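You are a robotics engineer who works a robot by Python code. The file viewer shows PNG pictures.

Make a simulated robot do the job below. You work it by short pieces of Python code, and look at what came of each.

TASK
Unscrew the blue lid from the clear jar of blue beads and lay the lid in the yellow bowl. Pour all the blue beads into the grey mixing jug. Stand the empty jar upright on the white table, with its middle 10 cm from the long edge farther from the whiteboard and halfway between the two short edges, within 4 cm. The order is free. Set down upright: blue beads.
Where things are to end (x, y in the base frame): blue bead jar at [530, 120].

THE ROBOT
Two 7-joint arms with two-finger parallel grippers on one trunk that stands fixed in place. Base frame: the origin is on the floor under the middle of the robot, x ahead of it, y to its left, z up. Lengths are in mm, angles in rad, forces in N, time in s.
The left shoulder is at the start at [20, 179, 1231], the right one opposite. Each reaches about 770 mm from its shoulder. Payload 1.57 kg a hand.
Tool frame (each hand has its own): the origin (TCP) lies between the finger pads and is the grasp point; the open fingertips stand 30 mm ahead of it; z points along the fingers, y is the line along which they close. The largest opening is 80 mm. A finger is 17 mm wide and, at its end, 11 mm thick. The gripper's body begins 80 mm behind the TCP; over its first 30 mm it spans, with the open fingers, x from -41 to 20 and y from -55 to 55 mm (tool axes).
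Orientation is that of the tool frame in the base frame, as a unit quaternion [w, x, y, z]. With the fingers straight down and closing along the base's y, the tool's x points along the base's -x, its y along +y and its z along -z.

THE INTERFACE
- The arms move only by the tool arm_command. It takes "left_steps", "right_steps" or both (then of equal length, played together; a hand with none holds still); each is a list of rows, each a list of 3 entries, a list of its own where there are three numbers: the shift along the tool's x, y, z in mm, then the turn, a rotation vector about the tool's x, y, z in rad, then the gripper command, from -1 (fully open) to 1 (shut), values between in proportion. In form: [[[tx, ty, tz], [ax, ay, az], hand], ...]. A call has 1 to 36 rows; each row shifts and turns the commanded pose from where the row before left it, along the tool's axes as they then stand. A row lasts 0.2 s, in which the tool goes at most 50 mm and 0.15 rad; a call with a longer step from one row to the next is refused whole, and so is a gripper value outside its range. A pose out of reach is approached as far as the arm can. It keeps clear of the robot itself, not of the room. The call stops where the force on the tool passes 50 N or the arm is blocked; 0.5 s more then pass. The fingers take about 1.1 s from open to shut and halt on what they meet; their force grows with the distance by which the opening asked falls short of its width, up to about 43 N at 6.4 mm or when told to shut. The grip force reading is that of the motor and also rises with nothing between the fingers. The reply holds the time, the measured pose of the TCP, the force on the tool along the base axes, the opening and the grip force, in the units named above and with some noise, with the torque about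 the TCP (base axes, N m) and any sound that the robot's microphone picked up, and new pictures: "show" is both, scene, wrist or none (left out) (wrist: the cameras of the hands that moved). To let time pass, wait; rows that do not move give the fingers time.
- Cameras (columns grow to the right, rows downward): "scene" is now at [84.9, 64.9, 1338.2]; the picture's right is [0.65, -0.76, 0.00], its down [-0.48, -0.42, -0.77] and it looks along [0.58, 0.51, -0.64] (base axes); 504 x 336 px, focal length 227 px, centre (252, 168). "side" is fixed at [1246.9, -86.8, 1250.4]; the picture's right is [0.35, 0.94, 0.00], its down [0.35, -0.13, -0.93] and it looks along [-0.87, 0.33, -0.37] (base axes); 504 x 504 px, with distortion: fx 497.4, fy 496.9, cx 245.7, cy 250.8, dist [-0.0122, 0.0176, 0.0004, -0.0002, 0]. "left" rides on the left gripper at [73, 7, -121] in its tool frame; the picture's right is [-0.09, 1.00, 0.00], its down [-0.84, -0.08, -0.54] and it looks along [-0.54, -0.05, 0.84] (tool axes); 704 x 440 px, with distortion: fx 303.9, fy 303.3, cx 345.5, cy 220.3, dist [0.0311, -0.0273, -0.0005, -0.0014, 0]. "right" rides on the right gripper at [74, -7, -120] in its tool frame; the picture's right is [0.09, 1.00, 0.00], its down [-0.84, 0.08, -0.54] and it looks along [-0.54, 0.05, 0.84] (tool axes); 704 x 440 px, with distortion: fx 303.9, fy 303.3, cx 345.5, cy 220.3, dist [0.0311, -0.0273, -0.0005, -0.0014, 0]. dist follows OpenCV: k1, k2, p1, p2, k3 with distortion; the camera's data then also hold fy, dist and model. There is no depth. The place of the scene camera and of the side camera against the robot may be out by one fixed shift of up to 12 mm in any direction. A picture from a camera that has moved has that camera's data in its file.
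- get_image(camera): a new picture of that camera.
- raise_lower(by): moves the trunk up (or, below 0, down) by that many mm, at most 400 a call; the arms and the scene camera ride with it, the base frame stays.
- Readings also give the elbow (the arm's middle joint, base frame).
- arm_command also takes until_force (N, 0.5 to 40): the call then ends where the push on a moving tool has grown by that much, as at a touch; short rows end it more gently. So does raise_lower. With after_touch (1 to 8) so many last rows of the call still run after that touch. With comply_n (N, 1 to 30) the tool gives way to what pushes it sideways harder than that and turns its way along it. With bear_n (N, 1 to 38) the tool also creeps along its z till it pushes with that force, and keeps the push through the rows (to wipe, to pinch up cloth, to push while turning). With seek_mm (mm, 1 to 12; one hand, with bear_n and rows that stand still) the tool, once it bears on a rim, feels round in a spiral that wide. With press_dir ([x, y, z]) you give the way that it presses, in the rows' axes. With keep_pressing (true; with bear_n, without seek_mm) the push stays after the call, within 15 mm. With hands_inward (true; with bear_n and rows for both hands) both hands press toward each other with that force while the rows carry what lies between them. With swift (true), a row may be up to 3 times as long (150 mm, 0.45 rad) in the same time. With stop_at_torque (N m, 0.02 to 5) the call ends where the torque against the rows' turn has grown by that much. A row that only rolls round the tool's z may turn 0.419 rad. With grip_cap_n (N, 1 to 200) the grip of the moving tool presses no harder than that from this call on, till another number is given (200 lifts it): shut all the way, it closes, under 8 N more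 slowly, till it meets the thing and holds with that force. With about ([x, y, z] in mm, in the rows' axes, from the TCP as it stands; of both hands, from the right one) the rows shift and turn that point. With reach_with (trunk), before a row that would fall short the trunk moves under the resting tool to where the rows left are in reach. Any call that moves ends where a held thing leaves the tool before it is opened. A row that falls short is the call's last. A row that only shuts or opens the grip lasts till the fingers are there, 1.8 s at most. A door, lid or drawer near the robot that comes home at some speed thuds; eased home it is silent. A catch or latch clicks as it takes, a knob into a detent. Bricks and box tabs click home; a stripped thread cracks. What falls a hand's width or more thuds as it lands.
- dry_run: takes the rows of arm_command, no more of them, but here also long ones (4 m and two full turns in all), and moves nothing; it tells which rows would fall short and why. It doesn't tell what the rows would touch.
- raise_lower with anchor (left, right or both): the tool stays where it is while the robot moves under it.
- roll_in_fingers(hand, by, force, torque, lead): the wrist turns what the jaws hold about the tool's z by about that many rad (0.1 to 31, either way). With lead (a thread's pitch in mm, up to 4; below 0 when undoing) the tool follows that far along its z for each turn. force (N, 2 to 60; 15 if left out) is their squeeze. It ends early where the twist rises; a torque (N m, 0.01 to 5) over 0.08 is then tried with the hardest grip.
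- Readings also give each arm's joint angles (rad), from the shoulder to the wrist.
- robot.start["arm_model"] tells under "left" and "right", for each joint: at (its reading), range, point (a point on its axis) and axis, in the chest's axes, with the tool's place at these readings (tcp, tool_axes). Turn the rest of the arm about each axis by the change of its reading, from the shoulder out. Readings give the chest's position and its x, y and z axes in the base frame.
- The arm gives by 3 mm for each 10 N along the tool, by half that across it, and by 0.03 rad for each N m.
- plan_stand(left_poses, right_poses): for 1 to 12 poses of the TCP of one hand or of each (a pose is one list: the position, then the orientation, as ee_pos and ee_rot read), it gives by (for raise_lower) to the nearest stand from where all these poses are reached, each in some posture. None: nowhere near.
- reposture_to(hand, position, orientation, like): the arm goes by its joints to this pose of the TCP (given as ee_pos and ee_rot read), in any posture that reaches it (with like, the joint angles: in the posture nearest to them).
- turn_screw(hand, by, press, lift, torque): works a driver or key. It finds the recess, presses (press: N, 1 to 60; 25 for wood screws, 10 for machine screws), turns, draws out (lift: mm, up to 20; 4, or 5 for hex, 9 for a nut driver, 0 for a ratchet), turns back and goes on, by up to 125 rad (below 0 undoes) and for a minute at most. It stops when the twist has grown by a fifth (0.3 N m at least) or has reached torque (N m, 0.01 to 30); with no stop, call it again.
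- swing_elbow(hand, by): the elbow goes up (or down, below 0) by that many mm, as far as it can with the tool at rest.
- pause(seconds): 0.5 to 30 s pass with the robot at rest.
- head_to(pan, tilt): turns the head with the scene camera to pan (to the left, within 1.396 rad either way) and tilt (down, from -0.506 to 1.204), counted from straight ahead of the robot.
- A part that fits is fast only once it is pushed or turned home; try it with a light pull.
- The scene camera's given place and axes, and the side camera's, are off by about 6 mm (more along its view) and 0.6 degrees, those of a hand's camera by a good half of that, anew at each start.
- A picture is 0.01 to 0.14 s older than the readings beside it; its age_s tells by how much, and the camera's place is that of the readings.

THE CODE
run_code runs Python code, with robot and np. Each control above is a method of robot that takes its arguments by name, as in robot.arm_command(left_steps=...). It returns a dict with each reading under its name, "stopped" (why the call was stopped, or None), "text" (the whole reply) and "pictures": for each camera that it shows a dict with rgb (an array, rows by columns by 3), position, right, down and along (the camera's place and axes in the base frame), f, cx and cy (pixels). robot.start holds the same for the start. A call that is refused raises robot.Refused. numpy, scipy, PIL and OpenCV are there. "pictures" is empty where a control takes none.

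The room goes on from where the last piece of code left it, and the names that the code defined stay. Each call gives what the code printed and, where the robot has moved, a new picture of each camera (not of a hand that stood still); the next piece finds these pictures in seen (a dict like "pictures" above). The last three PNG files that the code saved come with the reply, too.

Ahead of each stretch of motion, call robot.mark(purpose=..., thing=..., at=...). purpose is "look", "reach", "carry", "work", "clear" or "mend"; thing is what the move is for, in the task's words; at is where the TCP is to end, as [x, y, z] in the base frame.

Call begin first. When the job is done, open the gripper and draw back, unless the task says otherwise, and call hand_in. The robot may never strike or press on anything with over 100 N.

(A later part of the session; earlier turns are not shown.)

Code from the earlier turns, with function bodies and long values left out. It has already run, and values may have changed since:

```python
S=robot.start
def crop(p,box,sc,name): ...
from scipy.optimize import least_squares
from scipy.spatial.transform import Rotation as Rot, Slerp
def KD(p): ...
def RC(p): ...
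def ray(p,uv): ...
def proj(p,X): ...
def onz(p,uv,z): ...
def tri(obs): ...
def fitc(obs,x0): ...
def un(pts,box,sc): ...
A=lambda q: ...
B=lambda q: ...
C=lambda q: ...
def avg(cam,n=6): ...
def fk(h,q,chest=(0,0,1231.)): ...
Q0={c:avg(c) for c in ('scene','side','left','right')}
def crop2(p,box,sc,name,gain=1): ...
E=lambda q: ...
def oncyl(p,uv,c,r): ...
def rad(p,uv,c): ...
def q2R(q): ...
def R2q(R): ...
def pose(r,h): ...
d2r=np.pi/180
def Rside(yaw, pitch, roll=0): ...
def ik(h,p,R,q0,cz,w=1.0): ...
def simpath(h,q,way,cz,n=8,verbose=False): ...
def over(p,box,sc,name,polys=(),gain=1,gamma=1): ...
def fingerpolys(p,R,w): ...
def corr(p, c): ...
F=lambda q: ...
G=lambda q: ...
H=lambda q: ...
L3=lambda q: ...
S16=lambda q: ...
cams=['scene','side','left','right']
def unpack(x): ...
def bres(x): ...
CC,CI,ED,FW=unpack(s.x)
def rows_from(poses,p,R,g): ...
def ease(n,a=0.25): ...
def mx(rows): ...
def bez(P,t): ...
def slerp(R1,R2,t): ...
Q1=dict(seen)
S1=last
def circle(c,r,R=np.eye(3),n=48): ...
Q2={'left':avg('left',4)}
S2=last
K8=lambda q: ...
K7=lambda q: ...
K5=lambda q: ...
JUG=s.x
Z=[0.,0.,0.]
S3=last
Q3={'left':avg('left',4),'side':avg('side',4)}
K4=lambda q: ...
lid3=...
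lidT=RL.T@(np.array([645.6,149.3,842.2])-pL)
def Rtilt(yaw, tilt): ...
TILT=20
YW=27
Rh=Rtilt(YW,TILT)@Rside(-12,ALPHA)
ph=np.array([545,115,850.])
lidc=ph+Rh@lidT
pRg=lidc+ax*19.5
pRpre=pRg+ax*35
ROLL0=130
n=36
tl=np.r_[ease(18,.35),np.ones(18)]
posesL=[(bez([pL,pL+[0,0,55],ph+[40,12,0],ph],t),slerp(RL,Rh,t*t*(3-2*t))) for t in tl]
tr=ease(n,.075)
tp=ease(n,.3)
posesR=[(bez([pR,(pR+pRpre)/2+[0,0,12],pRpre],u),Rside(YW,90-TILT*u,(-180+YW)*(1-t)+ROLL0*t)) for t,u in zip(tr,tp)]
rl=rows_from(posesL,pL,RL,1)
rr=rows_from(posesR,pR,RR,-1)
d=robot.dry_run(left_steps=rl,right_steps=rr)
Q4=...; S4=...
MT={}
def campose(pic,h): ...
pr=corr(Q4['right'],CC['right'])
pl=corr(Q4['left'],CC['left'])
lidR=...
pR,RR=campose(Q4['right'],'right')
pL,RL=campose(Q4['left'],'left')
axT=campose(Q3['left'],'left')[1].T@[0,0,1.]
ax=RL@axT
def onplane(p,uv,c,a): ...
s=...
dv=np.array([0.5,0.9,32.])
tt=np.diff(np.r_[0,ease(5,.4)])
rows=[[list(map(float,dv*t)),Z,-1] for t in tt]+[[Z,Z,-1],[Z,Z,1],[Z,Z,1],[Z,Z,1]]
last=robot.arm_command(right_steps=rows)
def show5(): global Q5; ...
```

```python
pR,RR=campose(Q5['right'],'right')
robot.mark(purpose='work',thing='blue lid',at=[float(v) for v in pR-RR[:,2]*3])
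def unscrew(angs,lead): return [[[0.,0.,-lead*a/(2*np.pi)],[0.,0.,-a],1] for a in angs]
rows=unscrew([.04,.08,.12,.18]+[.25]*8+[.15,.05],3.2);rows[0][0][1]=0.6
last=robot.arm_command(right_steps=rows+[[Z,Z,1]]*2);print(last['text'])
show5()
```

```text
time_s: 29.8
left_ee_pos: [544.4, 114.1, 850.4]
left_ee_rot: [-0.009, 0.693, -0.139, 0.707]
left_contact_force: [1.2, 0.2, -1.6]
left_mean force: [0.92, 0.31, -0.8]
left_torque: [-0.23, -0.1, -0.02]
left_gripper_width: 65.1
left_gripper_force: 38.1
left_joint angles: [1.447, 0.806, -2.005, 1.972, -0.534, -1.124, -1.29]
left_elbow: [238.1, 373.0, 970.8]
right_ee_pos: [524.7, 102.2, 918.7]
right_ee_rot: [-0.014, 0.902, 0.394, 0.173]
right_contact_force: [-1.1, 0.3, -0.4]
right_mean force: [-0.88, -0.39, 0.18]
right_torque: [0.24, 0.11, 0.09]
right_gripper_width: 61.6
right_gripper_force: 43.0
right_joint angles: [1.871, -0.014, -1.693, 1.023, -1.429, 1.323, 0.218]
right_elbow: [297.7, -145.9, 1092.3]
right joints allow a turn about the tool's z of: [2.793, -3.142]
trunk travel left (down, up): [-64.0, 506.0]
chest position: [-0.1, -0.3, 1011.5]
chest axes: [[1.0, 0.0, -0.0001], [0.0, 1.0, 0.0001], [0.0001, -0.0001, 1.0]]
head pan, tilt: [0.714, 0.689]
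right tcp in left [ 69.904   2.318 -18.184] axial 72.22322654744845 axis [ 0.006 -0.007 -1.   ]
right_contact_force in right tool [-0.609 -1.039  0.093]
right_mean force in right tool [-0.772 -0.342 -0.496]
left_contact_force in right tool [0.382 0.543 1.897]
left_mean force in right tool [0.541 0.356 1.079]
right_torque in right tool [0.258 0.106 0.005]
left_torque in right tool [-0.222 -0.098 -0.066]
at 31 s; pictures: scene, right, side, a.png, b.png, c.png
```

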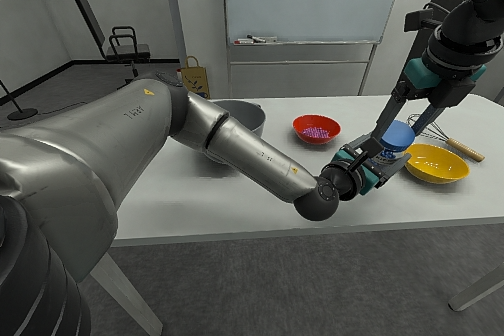

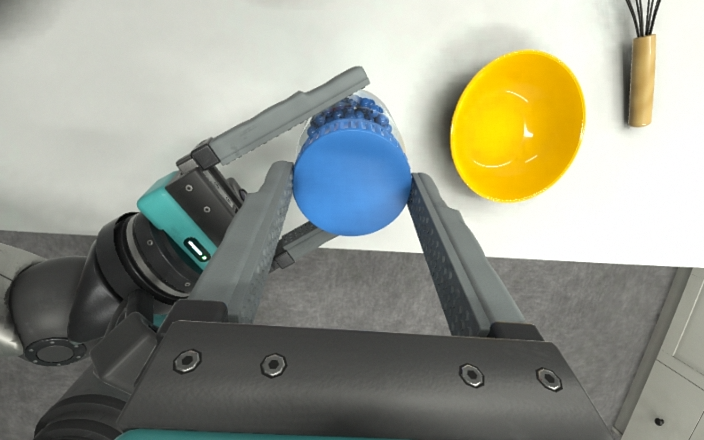

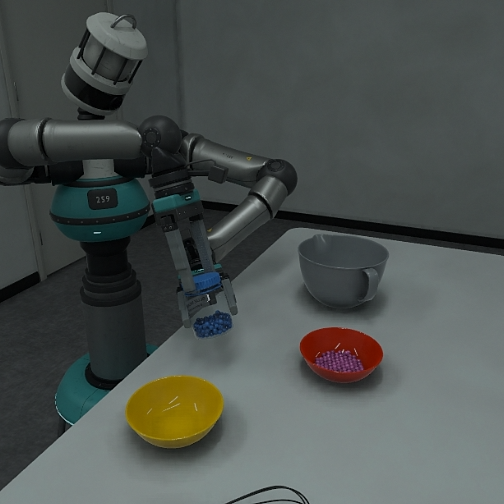

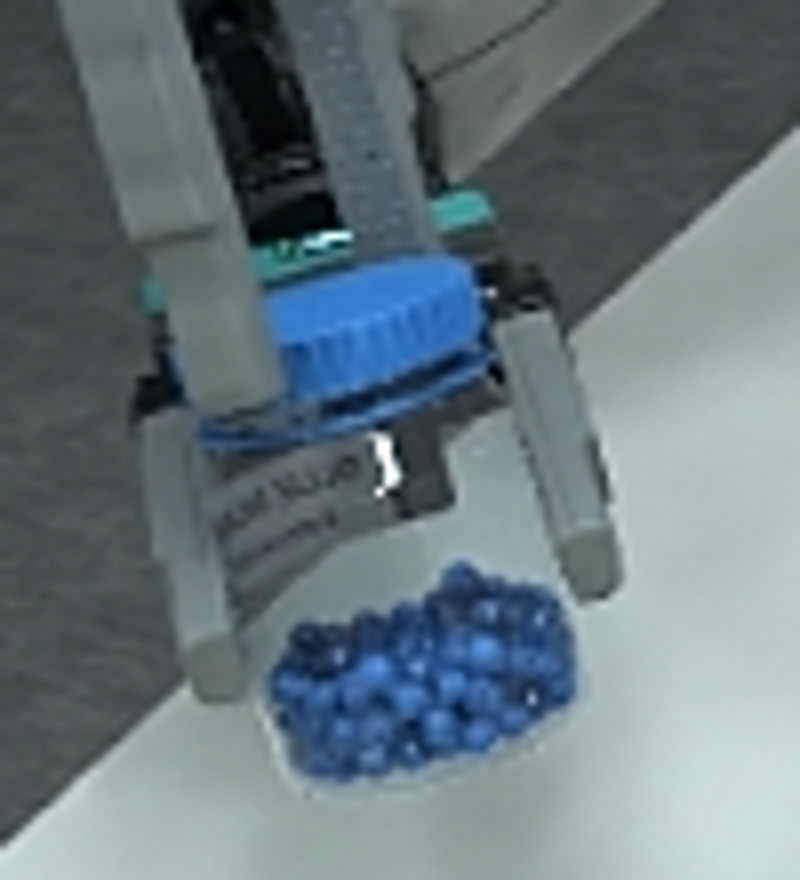

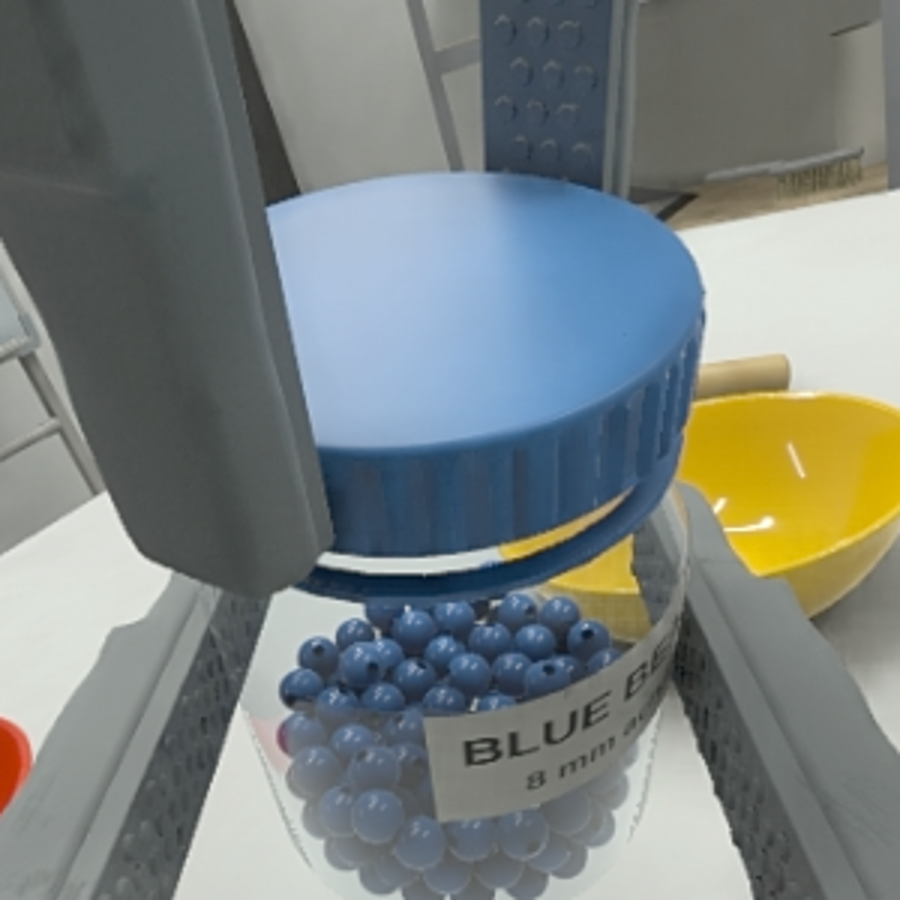

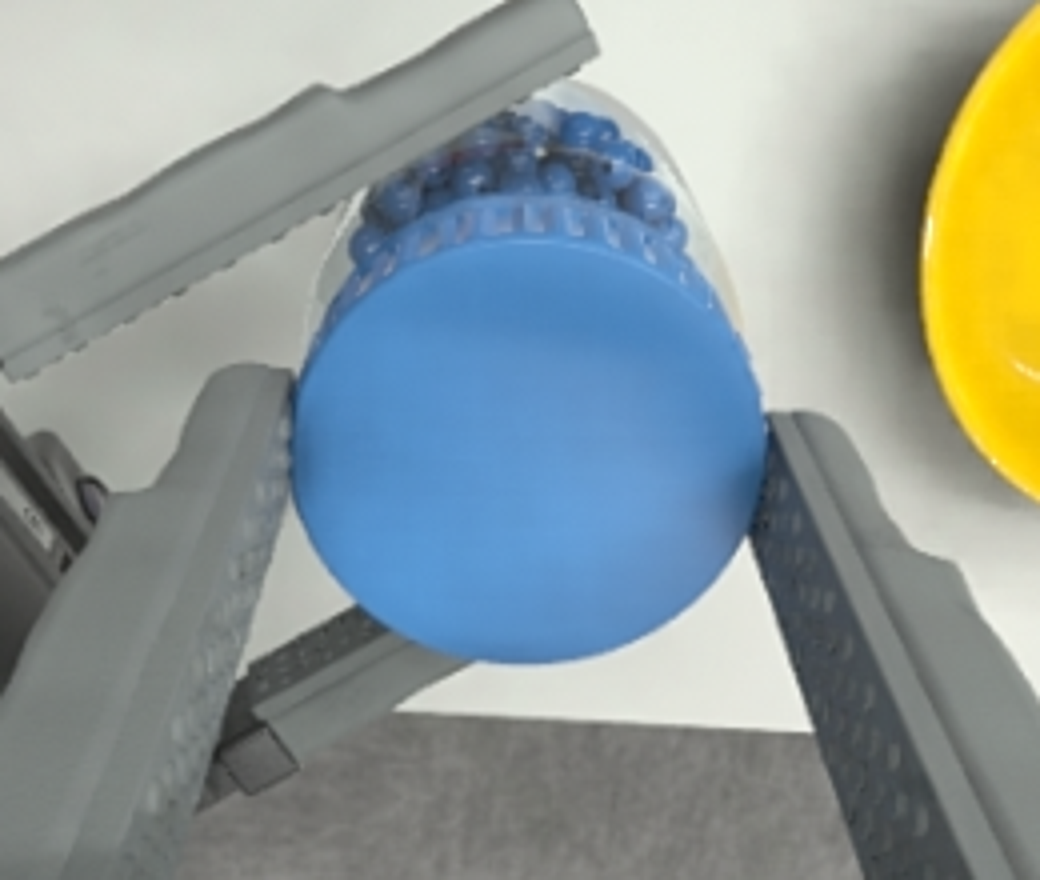

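```python
robot.mark(purpose='work',thing='blue lid',at=[float(v) for v in pR-RR[:,2]*6])
rows=unscrew([.1,.2]+[.28]*8+[.18,.07],4.2)
for r in rows[-3:]: r[0][2]-=0.8
last=robot.arm_command(right_steps=rows+[[Z,Z,1]]*3);print(last['text'])
show5()
```

```text
time_s: 34.4
left_ee_pos: [543.8, 115.2, 850.0]
left_ee_rot: [-0.012, 0.694, -0.14, 0.706]
left_contact_force: [-0.4, -0.4, -1.2]
left_mean force: [0.26, -0.23, -0.96]
left_torque: [0.01, 0.04, 0.04]
left_gripper_width: 65.1
left_gripper_force: 38.2
left_joint angles: [1.447, 0.806, -2.007, 1.974, -0.534, -1.124, -1.293]
left_elbow: [238.1, 373.0, 970.8]
right_ee_pos: [522.9, 100.6, 923.5]
right_ee_rot: [0.168, -0.229, 0.958, 0.041]
right_contact_force: [0.0, -1.0, 0.4]
right_mean force: [0.1, 0.11, 0.01]
right_torque: [-0.02, 0.01, 0.01]
right_gripper_width: 61.6
right_gripper_force: 42.8
right_joint angles: [1.836, -0.012, -1.613, 1.023, -1.51, 1.379, -2.562]
right_elbow: [301.9, -146.3, 1091.1]
right joints allow a turn about the tool's z of: [5.585, -0.349]
trunk travel left (down, up): [-64.0, 506.0]
chest position: [-0.0, -0.2, 1011.5]
chest axes: [[1.0, 0.0, -0.0001], [0.0, 1.0, 0.0], [0.0001, 0.0, 1.0]]
head pan, tilt: [0.714, 0.689]
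right tcp in left [ 74.531   0.682 -17.24 ] axial 76.41510310489532 axis [ 0.    -0.003 -1.   ]
right_contact_force in right tool [ 0.29  -0.891 -0.532]
right_mean force in right tool [-0.134  0.053  0.038]
left_contact_force in right tool [ 0.914 -0.177  0.945]
left_mean force in right tool [ 0.207 -0.324  0.946]
right_torque in right tool [ 0.009  0.018 -0.014]
left_torque in right tool [-0.039  0.031 -0.028]
at 36 s; pictures: scene, right, side, a.png, b.png, c.png
```

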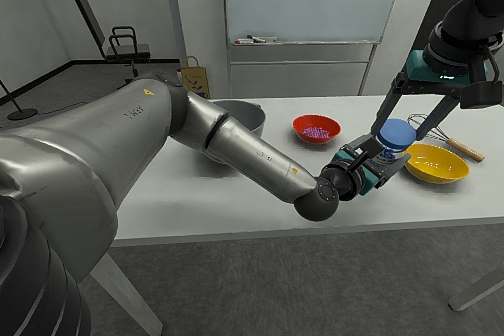

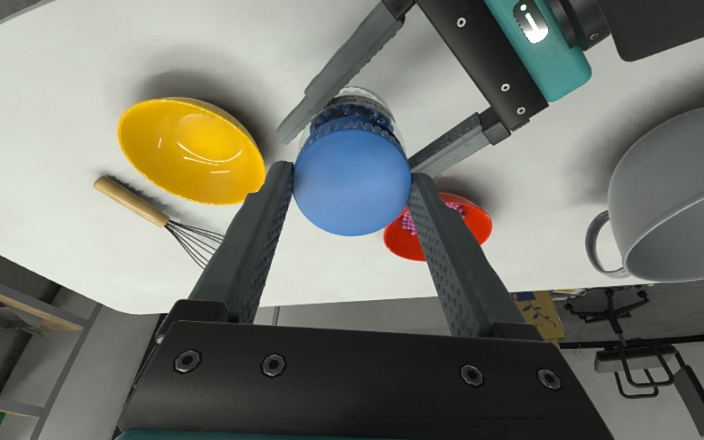

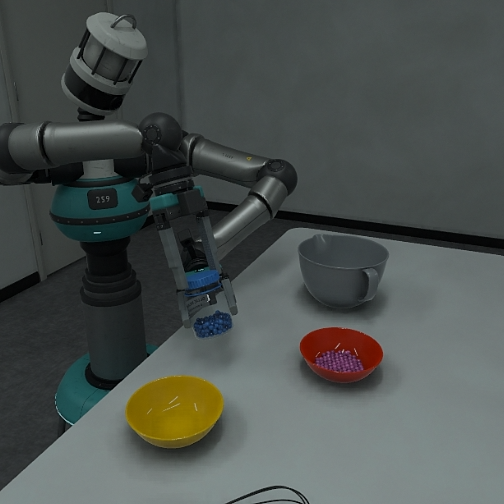

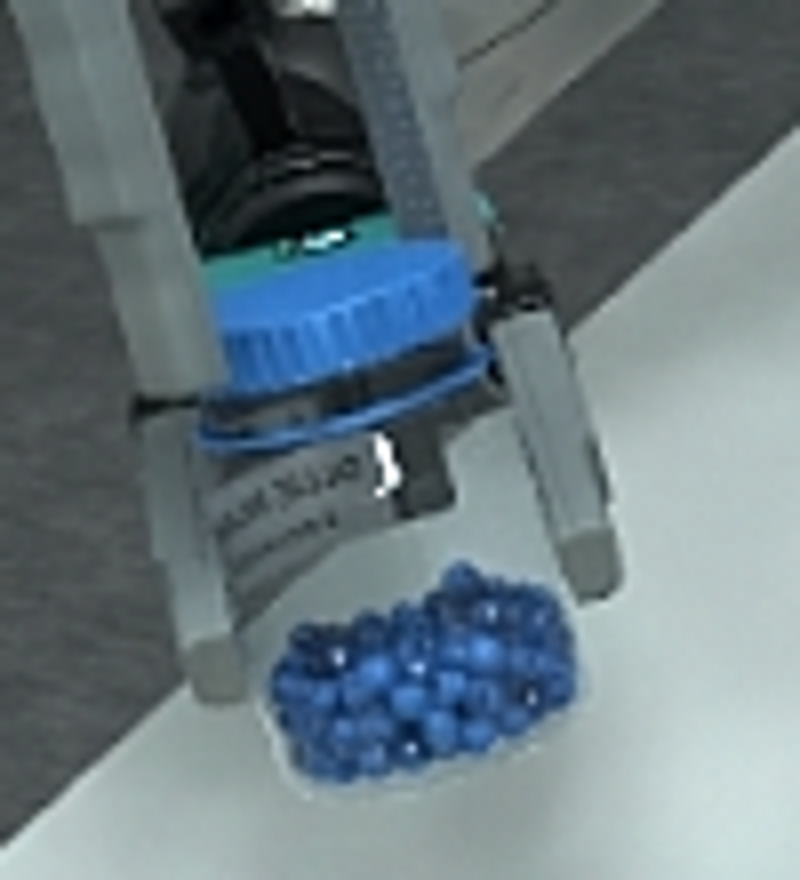

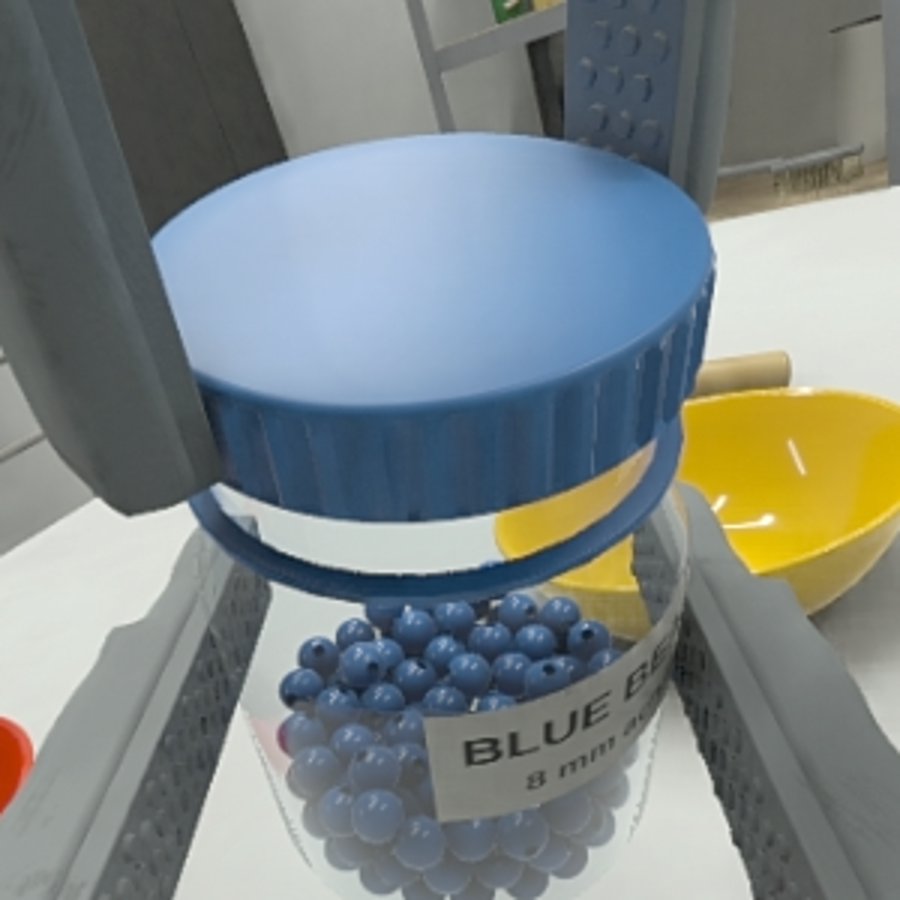

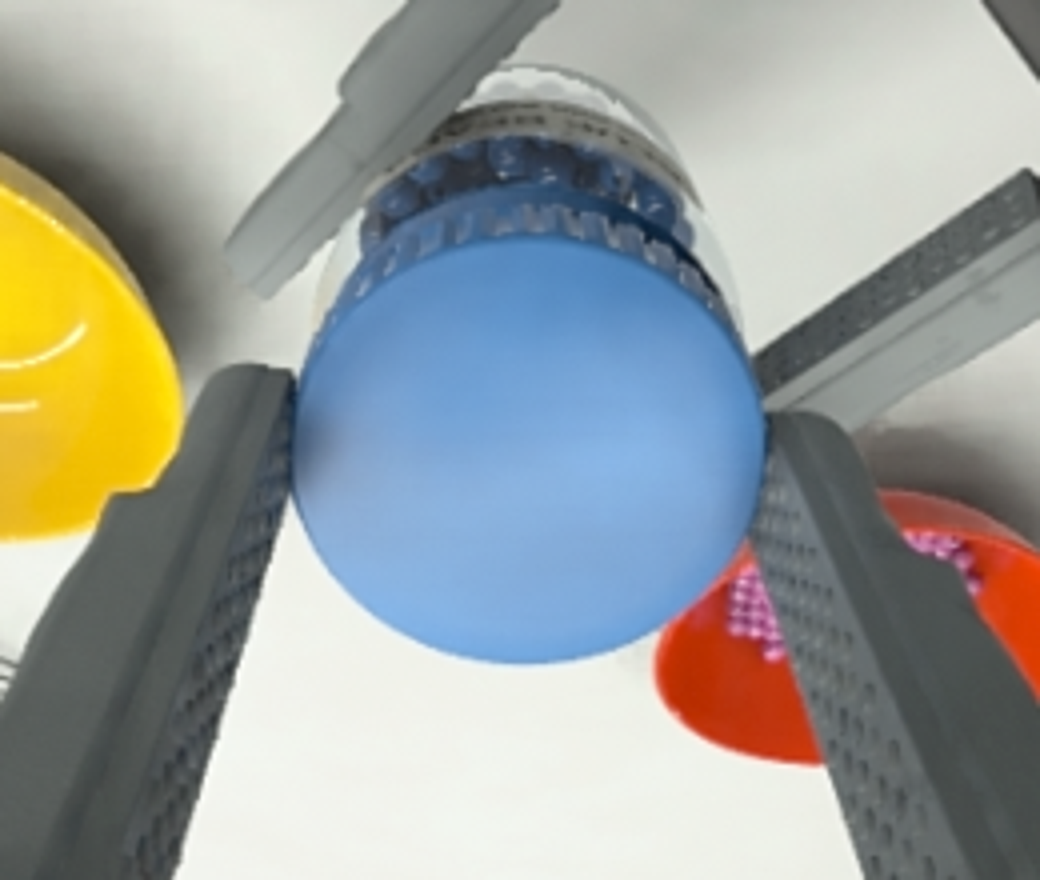

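```python
pR,RR=campose(Q5['right'],'right');Q5b=Q5
robot.mark(purpose='carry',thing='blue lid',at=[float(v) for v in pR-RR[:,2]*20])
last=robot.arm_command(right_steps=[[[0,0,-d],Z,1] for d in(2,4,5,5,4)],until_force=5);print(last['text'])
show5()
ye=CI['yel']+[1,0.5,1.5,0]
over(corr(Q5['right'],CC['right']),(90,60,330,240),5,'c.png',[circle(ye[:3],ye[3]),circle([ye[0],ye[1],751],30)])
```

```text
time_s: 37.2
left_ee_pos: [543.9, 115.1, 850.1]
left_ee_rot: [-0.011, 0.694, -0.14, 0.706]
left_contact_force: [-0.3, 0.2, -0.9]
left_torque: [0.01, 0.0, 0.03]
left_gripper_width: 65.1
left_gripper_force: 38.5
left_joint angles: [1.447, 0.806, -2.007, 1.972, -0.534, -1.124, -1.293]
left_elbow: [238.2, 368.4, 970.9]
right_ee_pos: [516.9, 99.3, 941.5]
right_ee_rot: [0.168, -0.229, 0.958, 0.04]
right_contact_force: [-0.1, 0.4, -0.4]
right_torque: [0.02, 0.02, 0.02]
right_gripper_width: 61.6
right_gripper_force: 43.2
right_joint angles: [1.869, 0.0, -1.593, 1.037, -1.491, 1.412, -2.557]
right_elbow: [295.7, -148.3, 1096.2]
right joints allow a turn about the tool's z of: [5.585, -0.349]
trunk travel left (down, up): [-64.0, 506.0]
chest position: [-0.0, -0.3, 1011.5]
chest axes: [[1.0, 0.0, -0.0001], [0.0, 1.0, 0.0001], [0.0001, -0.0001, 1.0]]
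head pan, tilt: [0.714, 0.689]
right tcp in left [ 95.017  -0.057 -22.348] axial 97.5159468812946 axis [-0.001 -0.003 -1.   ]
right_contact_force in right tool [0.05  0.401 0.408]
left_contact_force in right tool [0.474 0.313 0.786]
right_torque in right tool [-0.032  0.009 -0.01 ]
left_torque in right tool [-0.019 -0.004 -0.025]
at 38 s; pictures: scene, right, side, a.png, b.png, c.png
```

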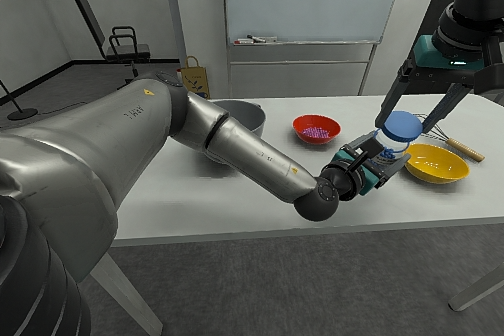

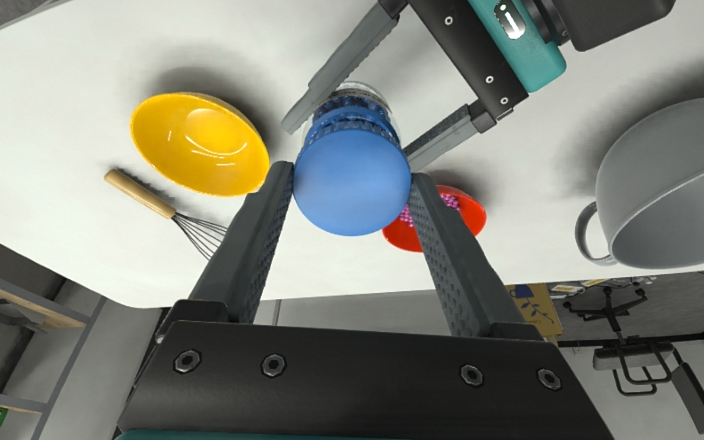

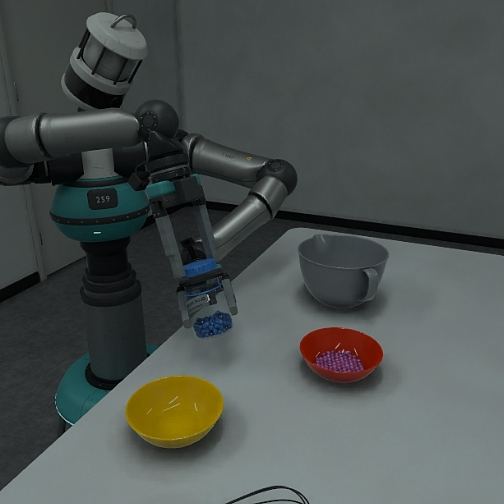

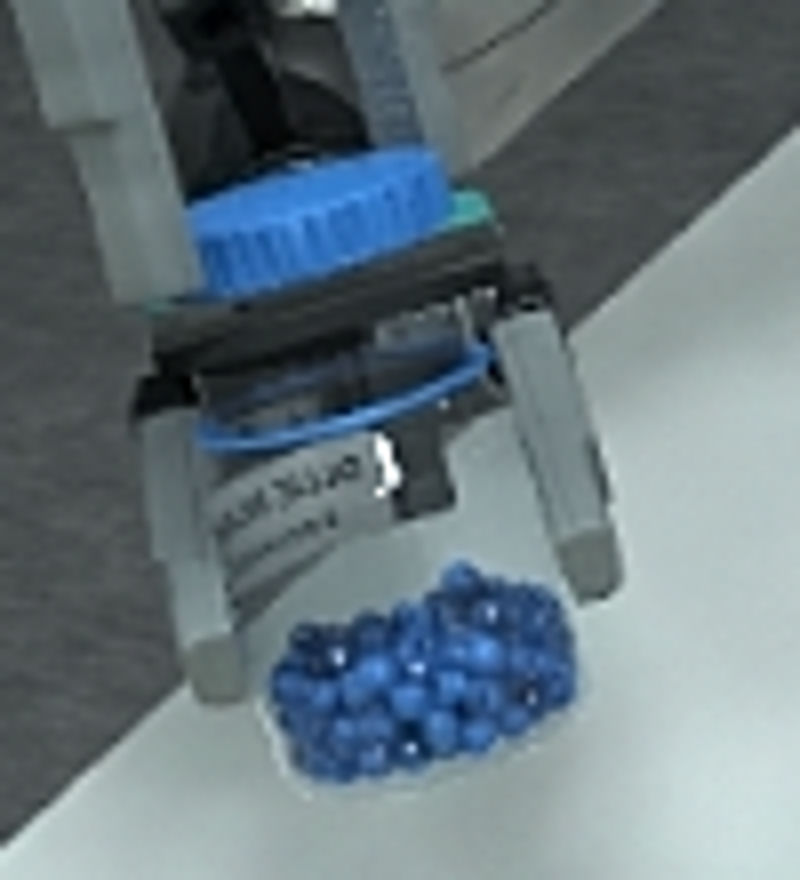

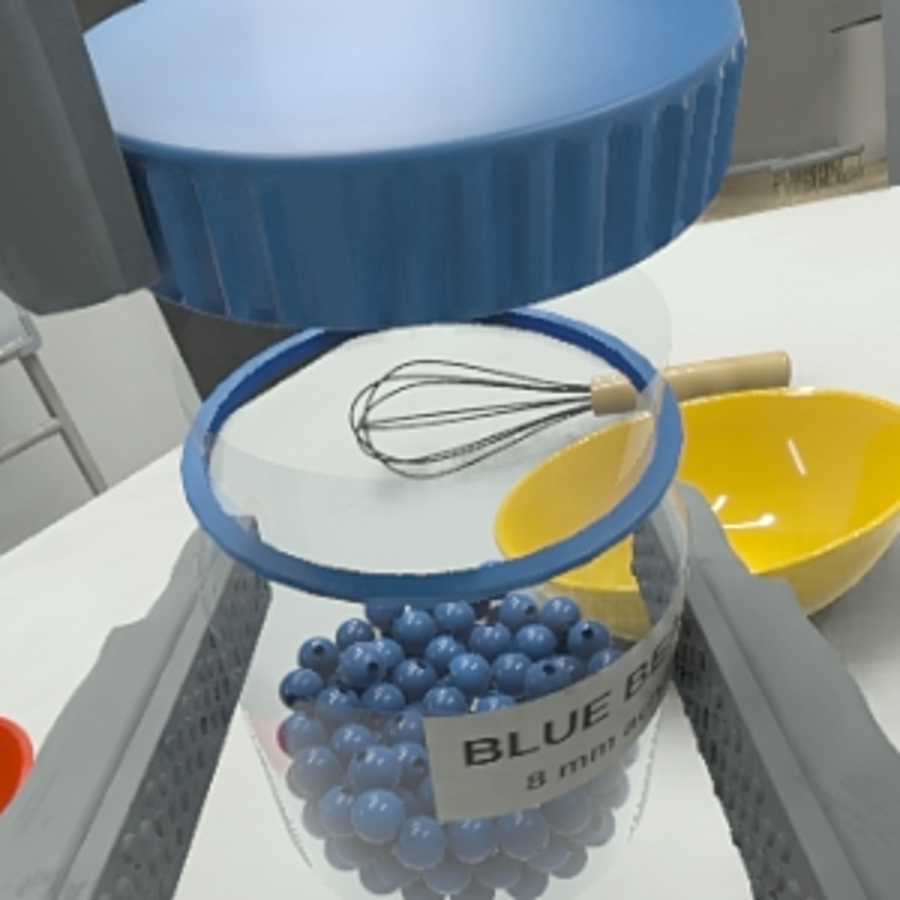

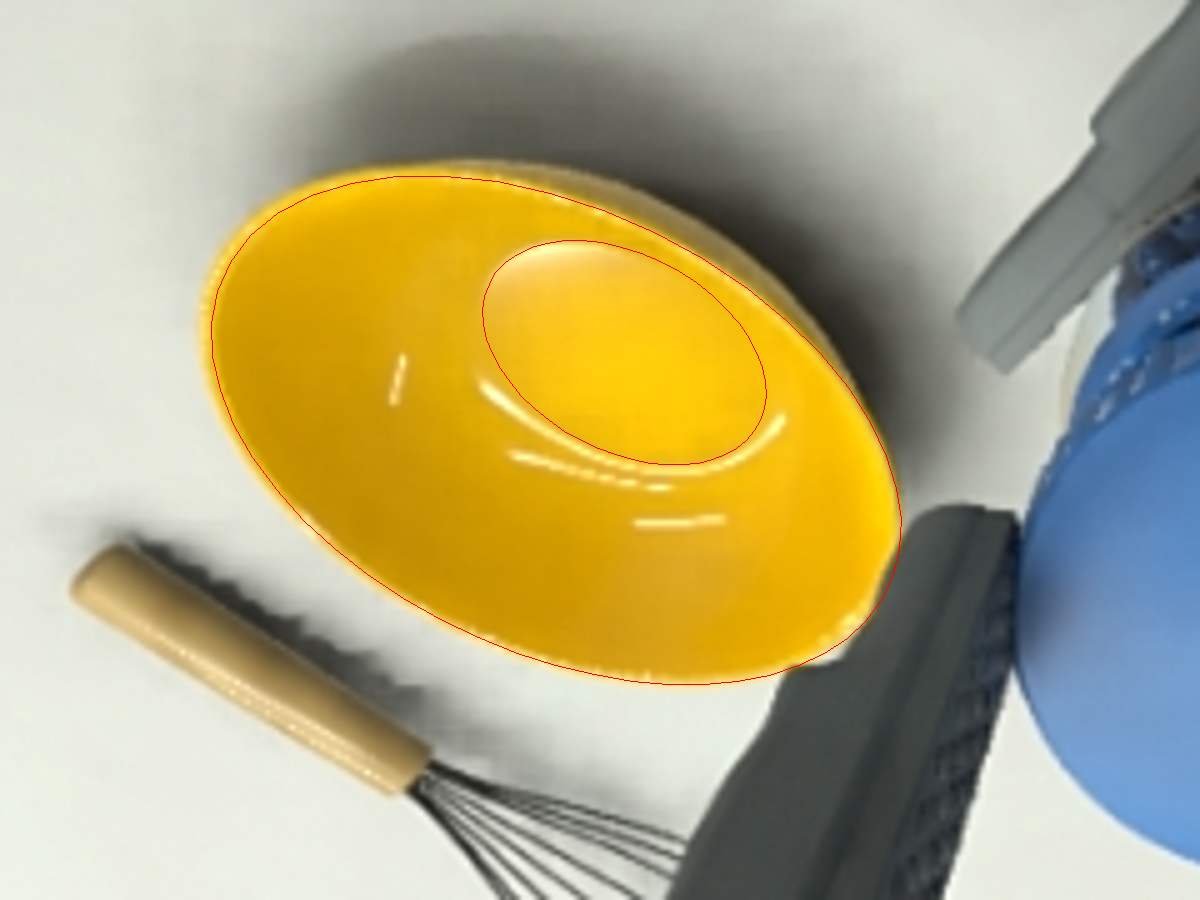

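```python
pR,RR=campose(Q5['right'],'right');pL,RL=campose(Q5['left'],'left')
YB=np.array([686,19.]);ub=np.array([np.cos(17*d2r),np.sin(17*d2r)])
def dense():
    P=[[a*9,s*w,z] for a in(-1,1) for s in(-1,1) for w in(32,50) for z in np.arange(-80,31,10)]
    P+=[[x,y,z] for x in(-41,-20,0,20) for y in(-55,-28,0,28,55) for z in(-80,-100,-120)]
    P+=[[x,y,z] for x in(60,80,100) for y in(-22,0,22) for z in(-112,-132,-152)]
    P+=[[40*np.cos(a),40*np.sin(a),z] for a in np.arange(8)*np.pi/4 for z in(-140,-170,-210,-240)]
    return np.array(P,float)
HP=dense()
jarT=np.concatenate([circle(lidT-axT*h,34,np.c_[np.cross([0,1,0],axT),[0,1,0],axT],16) for h in(2,30,60,93)])
leftpts=pL+np.r_[HP,jarT]@RL.T;rightT=np.r_[HP,circle([0,0,31.5],31.5,n=16)]
for pit in(54,56,57,58,59):
    Rb=Rside(17,pit,-180);hb=751.5+31.5*np.cos(pit*d2r)+2
    pb=np.r_[YB-3*ub,hb]-Rb[:,2]*31.5;pb0=pb+[0,0,14]
    poses=[(bez([pR,pR+[55,-60,22],pb0+[-15,-8,95],pb0],t),slerp(RR,Rb,min(1,t*1.25))) for t in ease(15,.35)]
    d=robot.dry_run(right_steps=rows_from(poses+[(pb,Rb)],pR,RR,1))
    print(pit,pb,np.linalg.norm(pb-210*Rb[:,2]-[20,-179,1011.5]),d['text'])
    print([int(np.linalg.norm((a+rightT@b.T)[:,None]-leftpts[None],axis=2).min()) for a,b in poses],[int(np.linalg.norm(a-210*b[:,2]-[20,-179,1011.5])) for a,b in poses])
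```

```text
54 [665.425  12.71  797.499] 551.6308429351835 every row is in reach
[18, 19, 18, 16, 9, 6, 22, 35, 44, 48, 42, 42, 40, 34, 32] [514, 514, 515, 516, 518, 521, 524, 527, 530, 533, 537, 543, 547, 549, 550]
56 [666.286  12.973 797.229] 558.216811822669 every row is in reach
[18, 19, 18, 16, 9, 6, 22, 35, 45, 49, 43, 44, 43, 37, 35] [514, 515, 516, 517, 520, 524, 528, 532, 536, 539, 544, 550, 553, 556, 557]
57 [666.725  13.107 797.074] 561.5918542561433 every row is in reach
[18, 19, 18, 16, 9, 6, 22, 35, 45, 50, 44, 44, 44, 39, 36] [514, 515, 516, 518, 522, 526, 530, 535, 539, 543, 547, 553, 557, 559, 560]
58 [667.168  13.242 796.906] 565.0190761000379 every row is in reach
[18, 19, 18, 16, 9, 6, 23, 35, 45, 51, 45, 45, 45, 40, 38] [514, 515, 517, 519, 523, 528, 532, 537, 542, 546, 551, 557, 560, 563, 564]
59 [667.616  13.38  796.724] 568.4966020193282 right hand would fall short: row 14 (row 14: joint 7 at its end (1 is at the shoulder); short by 9.0 mm and 0.0 rad; no clear posture reaches the last pose from here; it does with the tool turned by [0.157, -0.506, 0.0] rad about the base axes; with reach_with the robot looks for a place from which the rows are in reach)
[18, 19, 18, 17, 10, 6, 23, 36, 46, 52, 46, 46, 46, 41, 39] [514, 515, 517, 520, 524, 529, 535, 540, 545, 550, 555, 560, 564, 566, 567]
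at 42 s; pictures: scene, side
```

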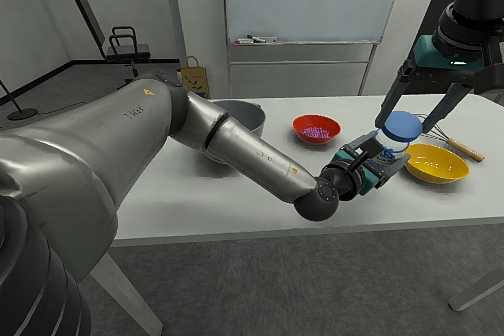

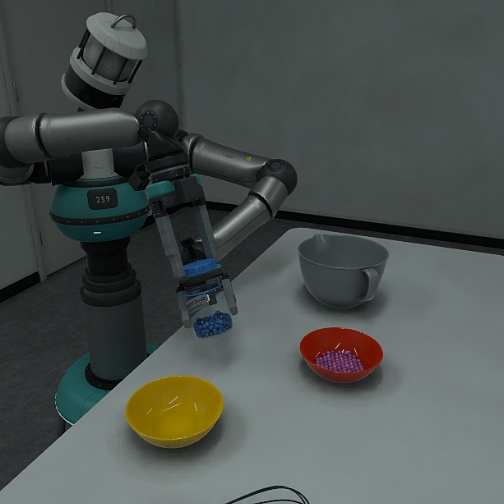

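```python
pit=54;Rb=Rside(17,pit,-180);hb=751.5+31.5*np.cos(pit*d2r)+2
pb=np.r_[YB-3*ub,hb]-Rb[:,2]*31.5;pb0=pb+[0,0,10]
poses=[(bez([pR,pR+[40,-55,55],pb0+[-15,-10,115],pb0],t),slerp(RR,Rb,min(1,t*1.25))) for t in ease(15,.35)]
cl=[int(np.linalg.norm((a+rightT@b.T)[:,None]-leftpts[None],axis=2).min()) for a,b in poses];print(cl)
rows=rows_from(poses,pR,RR,1);d=robot.dry_run(right_steps=rows);print(mx(rows),d['text'])
if min(cl)>=17 and d['text'].startswith('every'):
    robot.mark(purpose='carry',thing='blue lid',at=[float(v) for v in pb])
    last=robot.arm_command(right_steps=rows);print(last['stopped'],last['right_ee_pos'],last['right_contact_force'])
    if not last['stopped'] and np.linalg.norm(last['right_ee_pos']-pb0)<5:
        last=robot.arm_command(right_steps=rows_from([(pb0-[0,0,k],Rb) for k in(4,7.5,10)],pb0,Rb,1),until_force=2.5)
    print(last['text'])
    Q6={c:avg(c,3) for c in('left','right','side')};print(campose(Q6['right'],'right')[0],pb)
    over(Q6['side'],(110,330,240,460),7,'a.png',gain=1.7)
    over(corr(Q6['right'],CC['right']),(190,30,520,330),3,'b.png',[circle([*YB,789],67),circle([*YB,751.5],30)])
    over(Q6['left'],(340,80,540,220),5,'c.png')
```

```text
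[20, 24, 28, 29, 26, 20, 23, 36, 46, 51, 44, 43, 39, 33, 30]
(np.float64(27.8), np.float64(0.039)) every row is in reach
None [664.5, 12.9, 807.8] [-1.2, 0.6, -0.1]
time_s: 50.7
left_ee_pos: [543.8, 115.2, 850.1]
left_ee_rot: [-0.012, 0.694, -0.14, 0.706]
left_contact_force: [0.3, -1.0, -0.8]
left_torque: [-0.01, 0.03, -0.01]
left_gripper_width: 65.1
left_gripper_force: 38.4
left_joint angles: [1.447, 0.806, -2.007, 1.972, -0.534, -1.124, -1.293]
left_elbow: [238.6, 371.0, 971.0]
right_ee_pos: [664.2, 12.9, 798.9]
right_ee_rot: [0.305, -0.138, 0.941, 0.042]
right_contact_force: [0.1, -0.3, 0.5]
right_torque: [0.02, 0.01, -0.02]
right_gripper_width: 61.6
right_gripper_force: 43.8
right_joint angles: [1.529, 0.002, -1.696, 0.613, -1.737, 0.878, -2.728]
right_elbow: [313.5, -153.8, 996.3]
right joints allow a turn about the tool's z of: [5.76, -0.175]
trunk travel left (down, up): [-65.0, 505.0]
chest position: [-0.1, -0.2, 1011.5]
chest axes: [[1.0, 0.0, 0.0], [0.0, 1.0, 0.0], [0.0, 0.0, 1.0]]
head pan, tilt: [0.714, 0.689]
stopped in row 3 (right hand): the force on the tool changed by as much as was asked; the commanded pose now lies on the row's line, as far along as the tool got
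[664.709  14.891 798.87 ] [665.425  12.71  797.499]
at 52 s; pictures: scene, right, side, a.png, b.png, c.png
```

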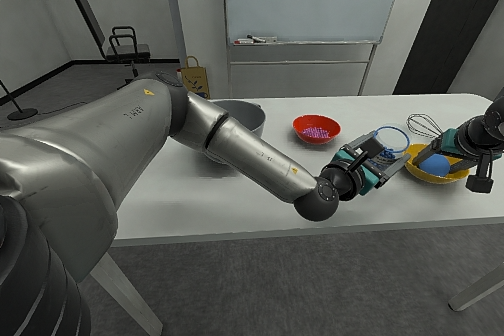

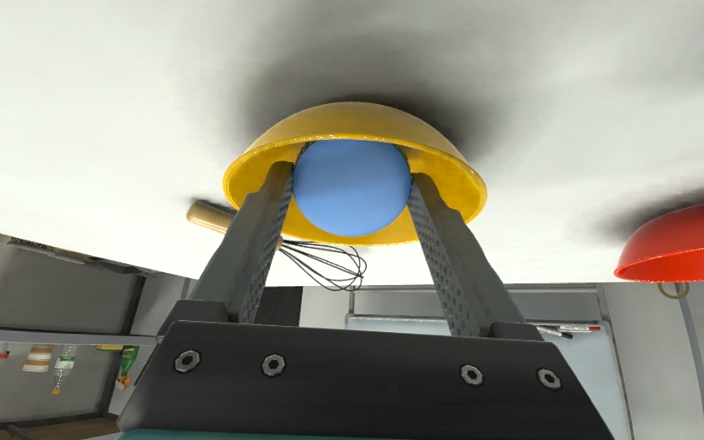

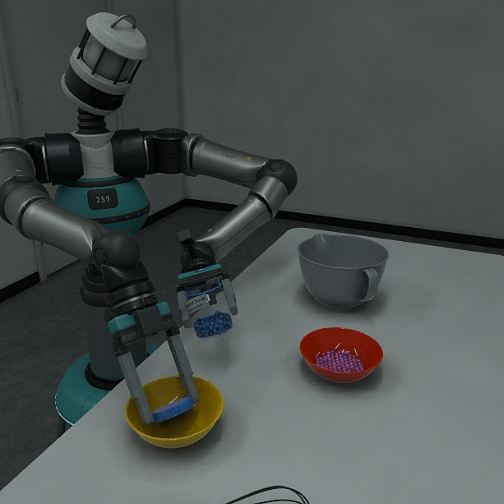

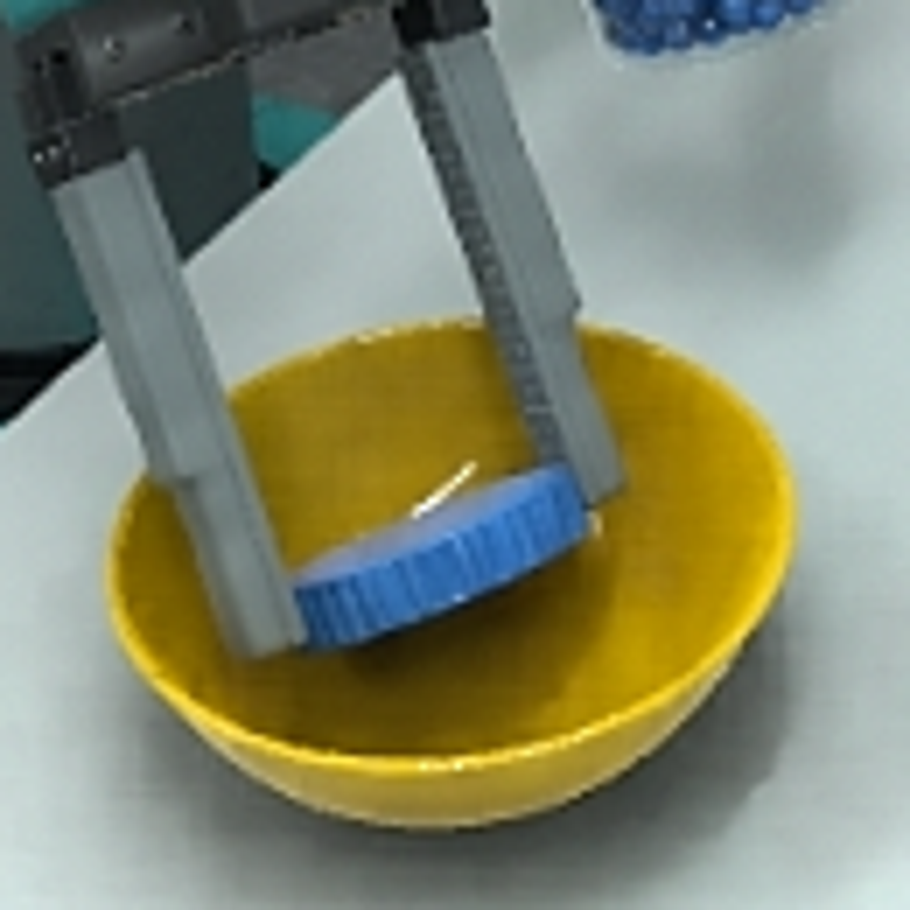

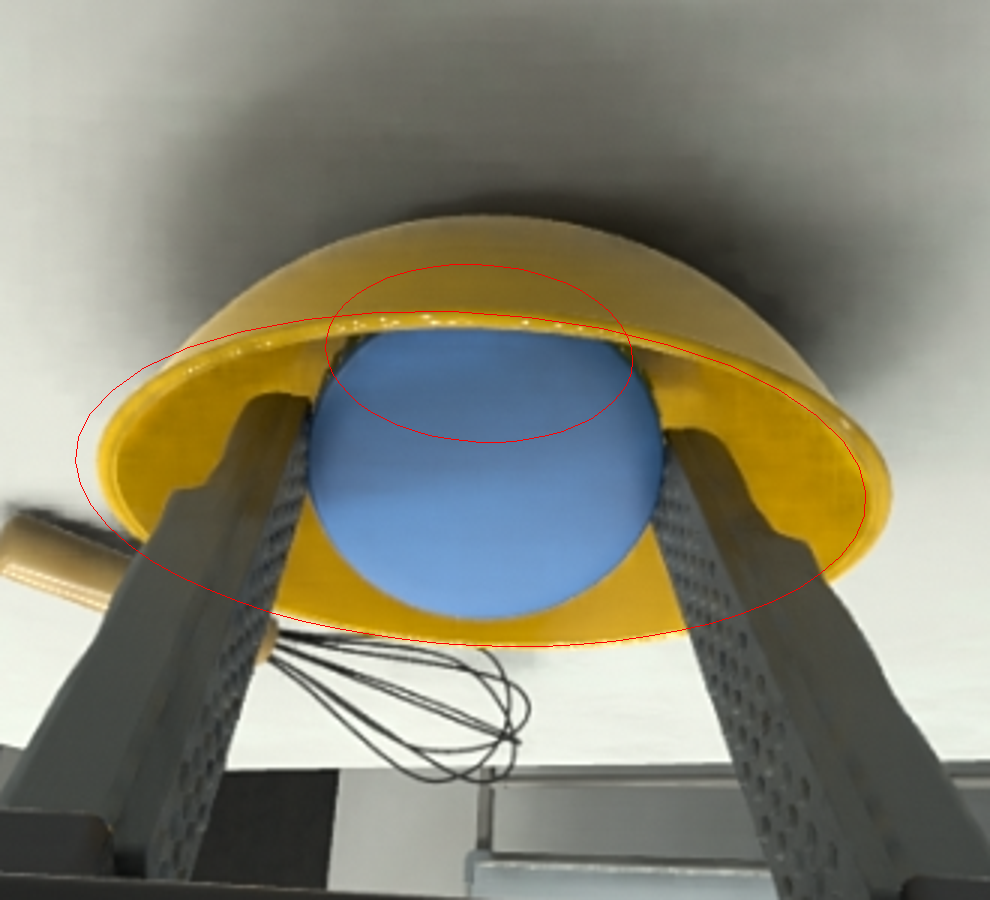

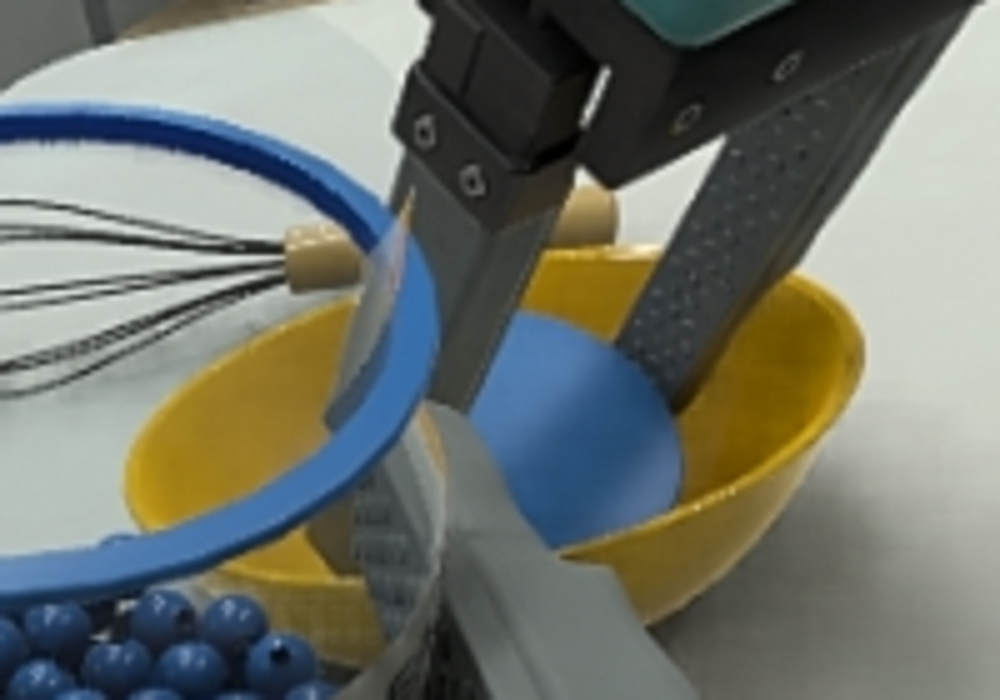

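```python
pR,RR=campose(Q6['right'],'right');ppark=np.array([595,-60,930.])
poses=[(bez([pR,pR+[-12,-4,70],ppark],t),RR) for t in ease(8,.35)]
print([int(np.linalg.norm((a+HP@b.T)[:,None]-leftpts[None],axis=2).min()) for a,b in poses])
robot.mark(purpose='clear',thing='blue lid',at=[float(v) for v in ppark])
rows=[[Z,Z,-.72]]*3+rows_from(poses,pR,RR,[-.72]*3+[-1]*5)
last=robot.arm_command(right_steps=rows);print(last['text'])
Q7={c:avg(c,3) for c in('left','right','side')}
ps=corr(Q7['side'],CC['side'])
over(ps,(280,215,420,335),6,'a.png',[circle([*JUG,858.3],91.8)],gain=1.7)
over(Q7['side'],(110,330,240,460),6,'b.png',gain=1.7)
pL,RL=campose(Q7['left'],'left');lidT=np.array([49.7,0.3,-11.3])
Mj=np.c_[np.cross([0,1,0],axT),[0,1,0],axT]
over(corr(Q7['left'],CC['left']),(220,50,480,320),4,'c.png',[circle(pL+RL@(lidT-axT*2),28.5,RL@Mj)])
```

```text
[27, 34, 45, 55, 64, 73, 83, 90]
time_s: 55.0
left_ee_pos: [543.9, 115.3, 850.1]
left_ee_rot: [-0.012, 0.694, -0.14, 0.706]
left_contact_force: [0.8, -0.8, -1.2]
left_torque: [-0.03, -0.01, 0.01]
left_gripper_width: 65.1
left_gripper_force: 38.7
left_joint angles: [1.447, 0.806, -2.007, 1.972, -0.534, -1.124, -1.293]
left_elbow: [238.6, 371.0, 971.0]
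right_ee_pos: [594.5, -64.1, 929.3]
right_ee_rot: [0.306, -0.139, 0.941, 0.043]
right_contact_force: [-0.2, 0.7, -0.4]
right_torque: [0.0, 0.0, -0.01]
right_gripper_width: 80.1
right_gripper_force: 0.2
right_joint angles: [1.822, 0.475, -1.67, 1.358, -1.73, 1.121, -2.48]
right_elbow: [282.8, -287.7, 1075.9]
right joints allow a turn about the tool's z of: [5.585, -0.524]
trunk travel left (down, up): [-65.0, 505.0]
chest position: [-0.0, -0.2, 1011.5]
chest axes: [[1.0, 0.0, -0.0001], [0.0, 1.0, 0.0], [0.0001, 0.0, 1.0]]
head pan, tilt: [0.714, 0.689]
at 56 s; pictures: scene, right, side, a.png, b.png, c.png
```

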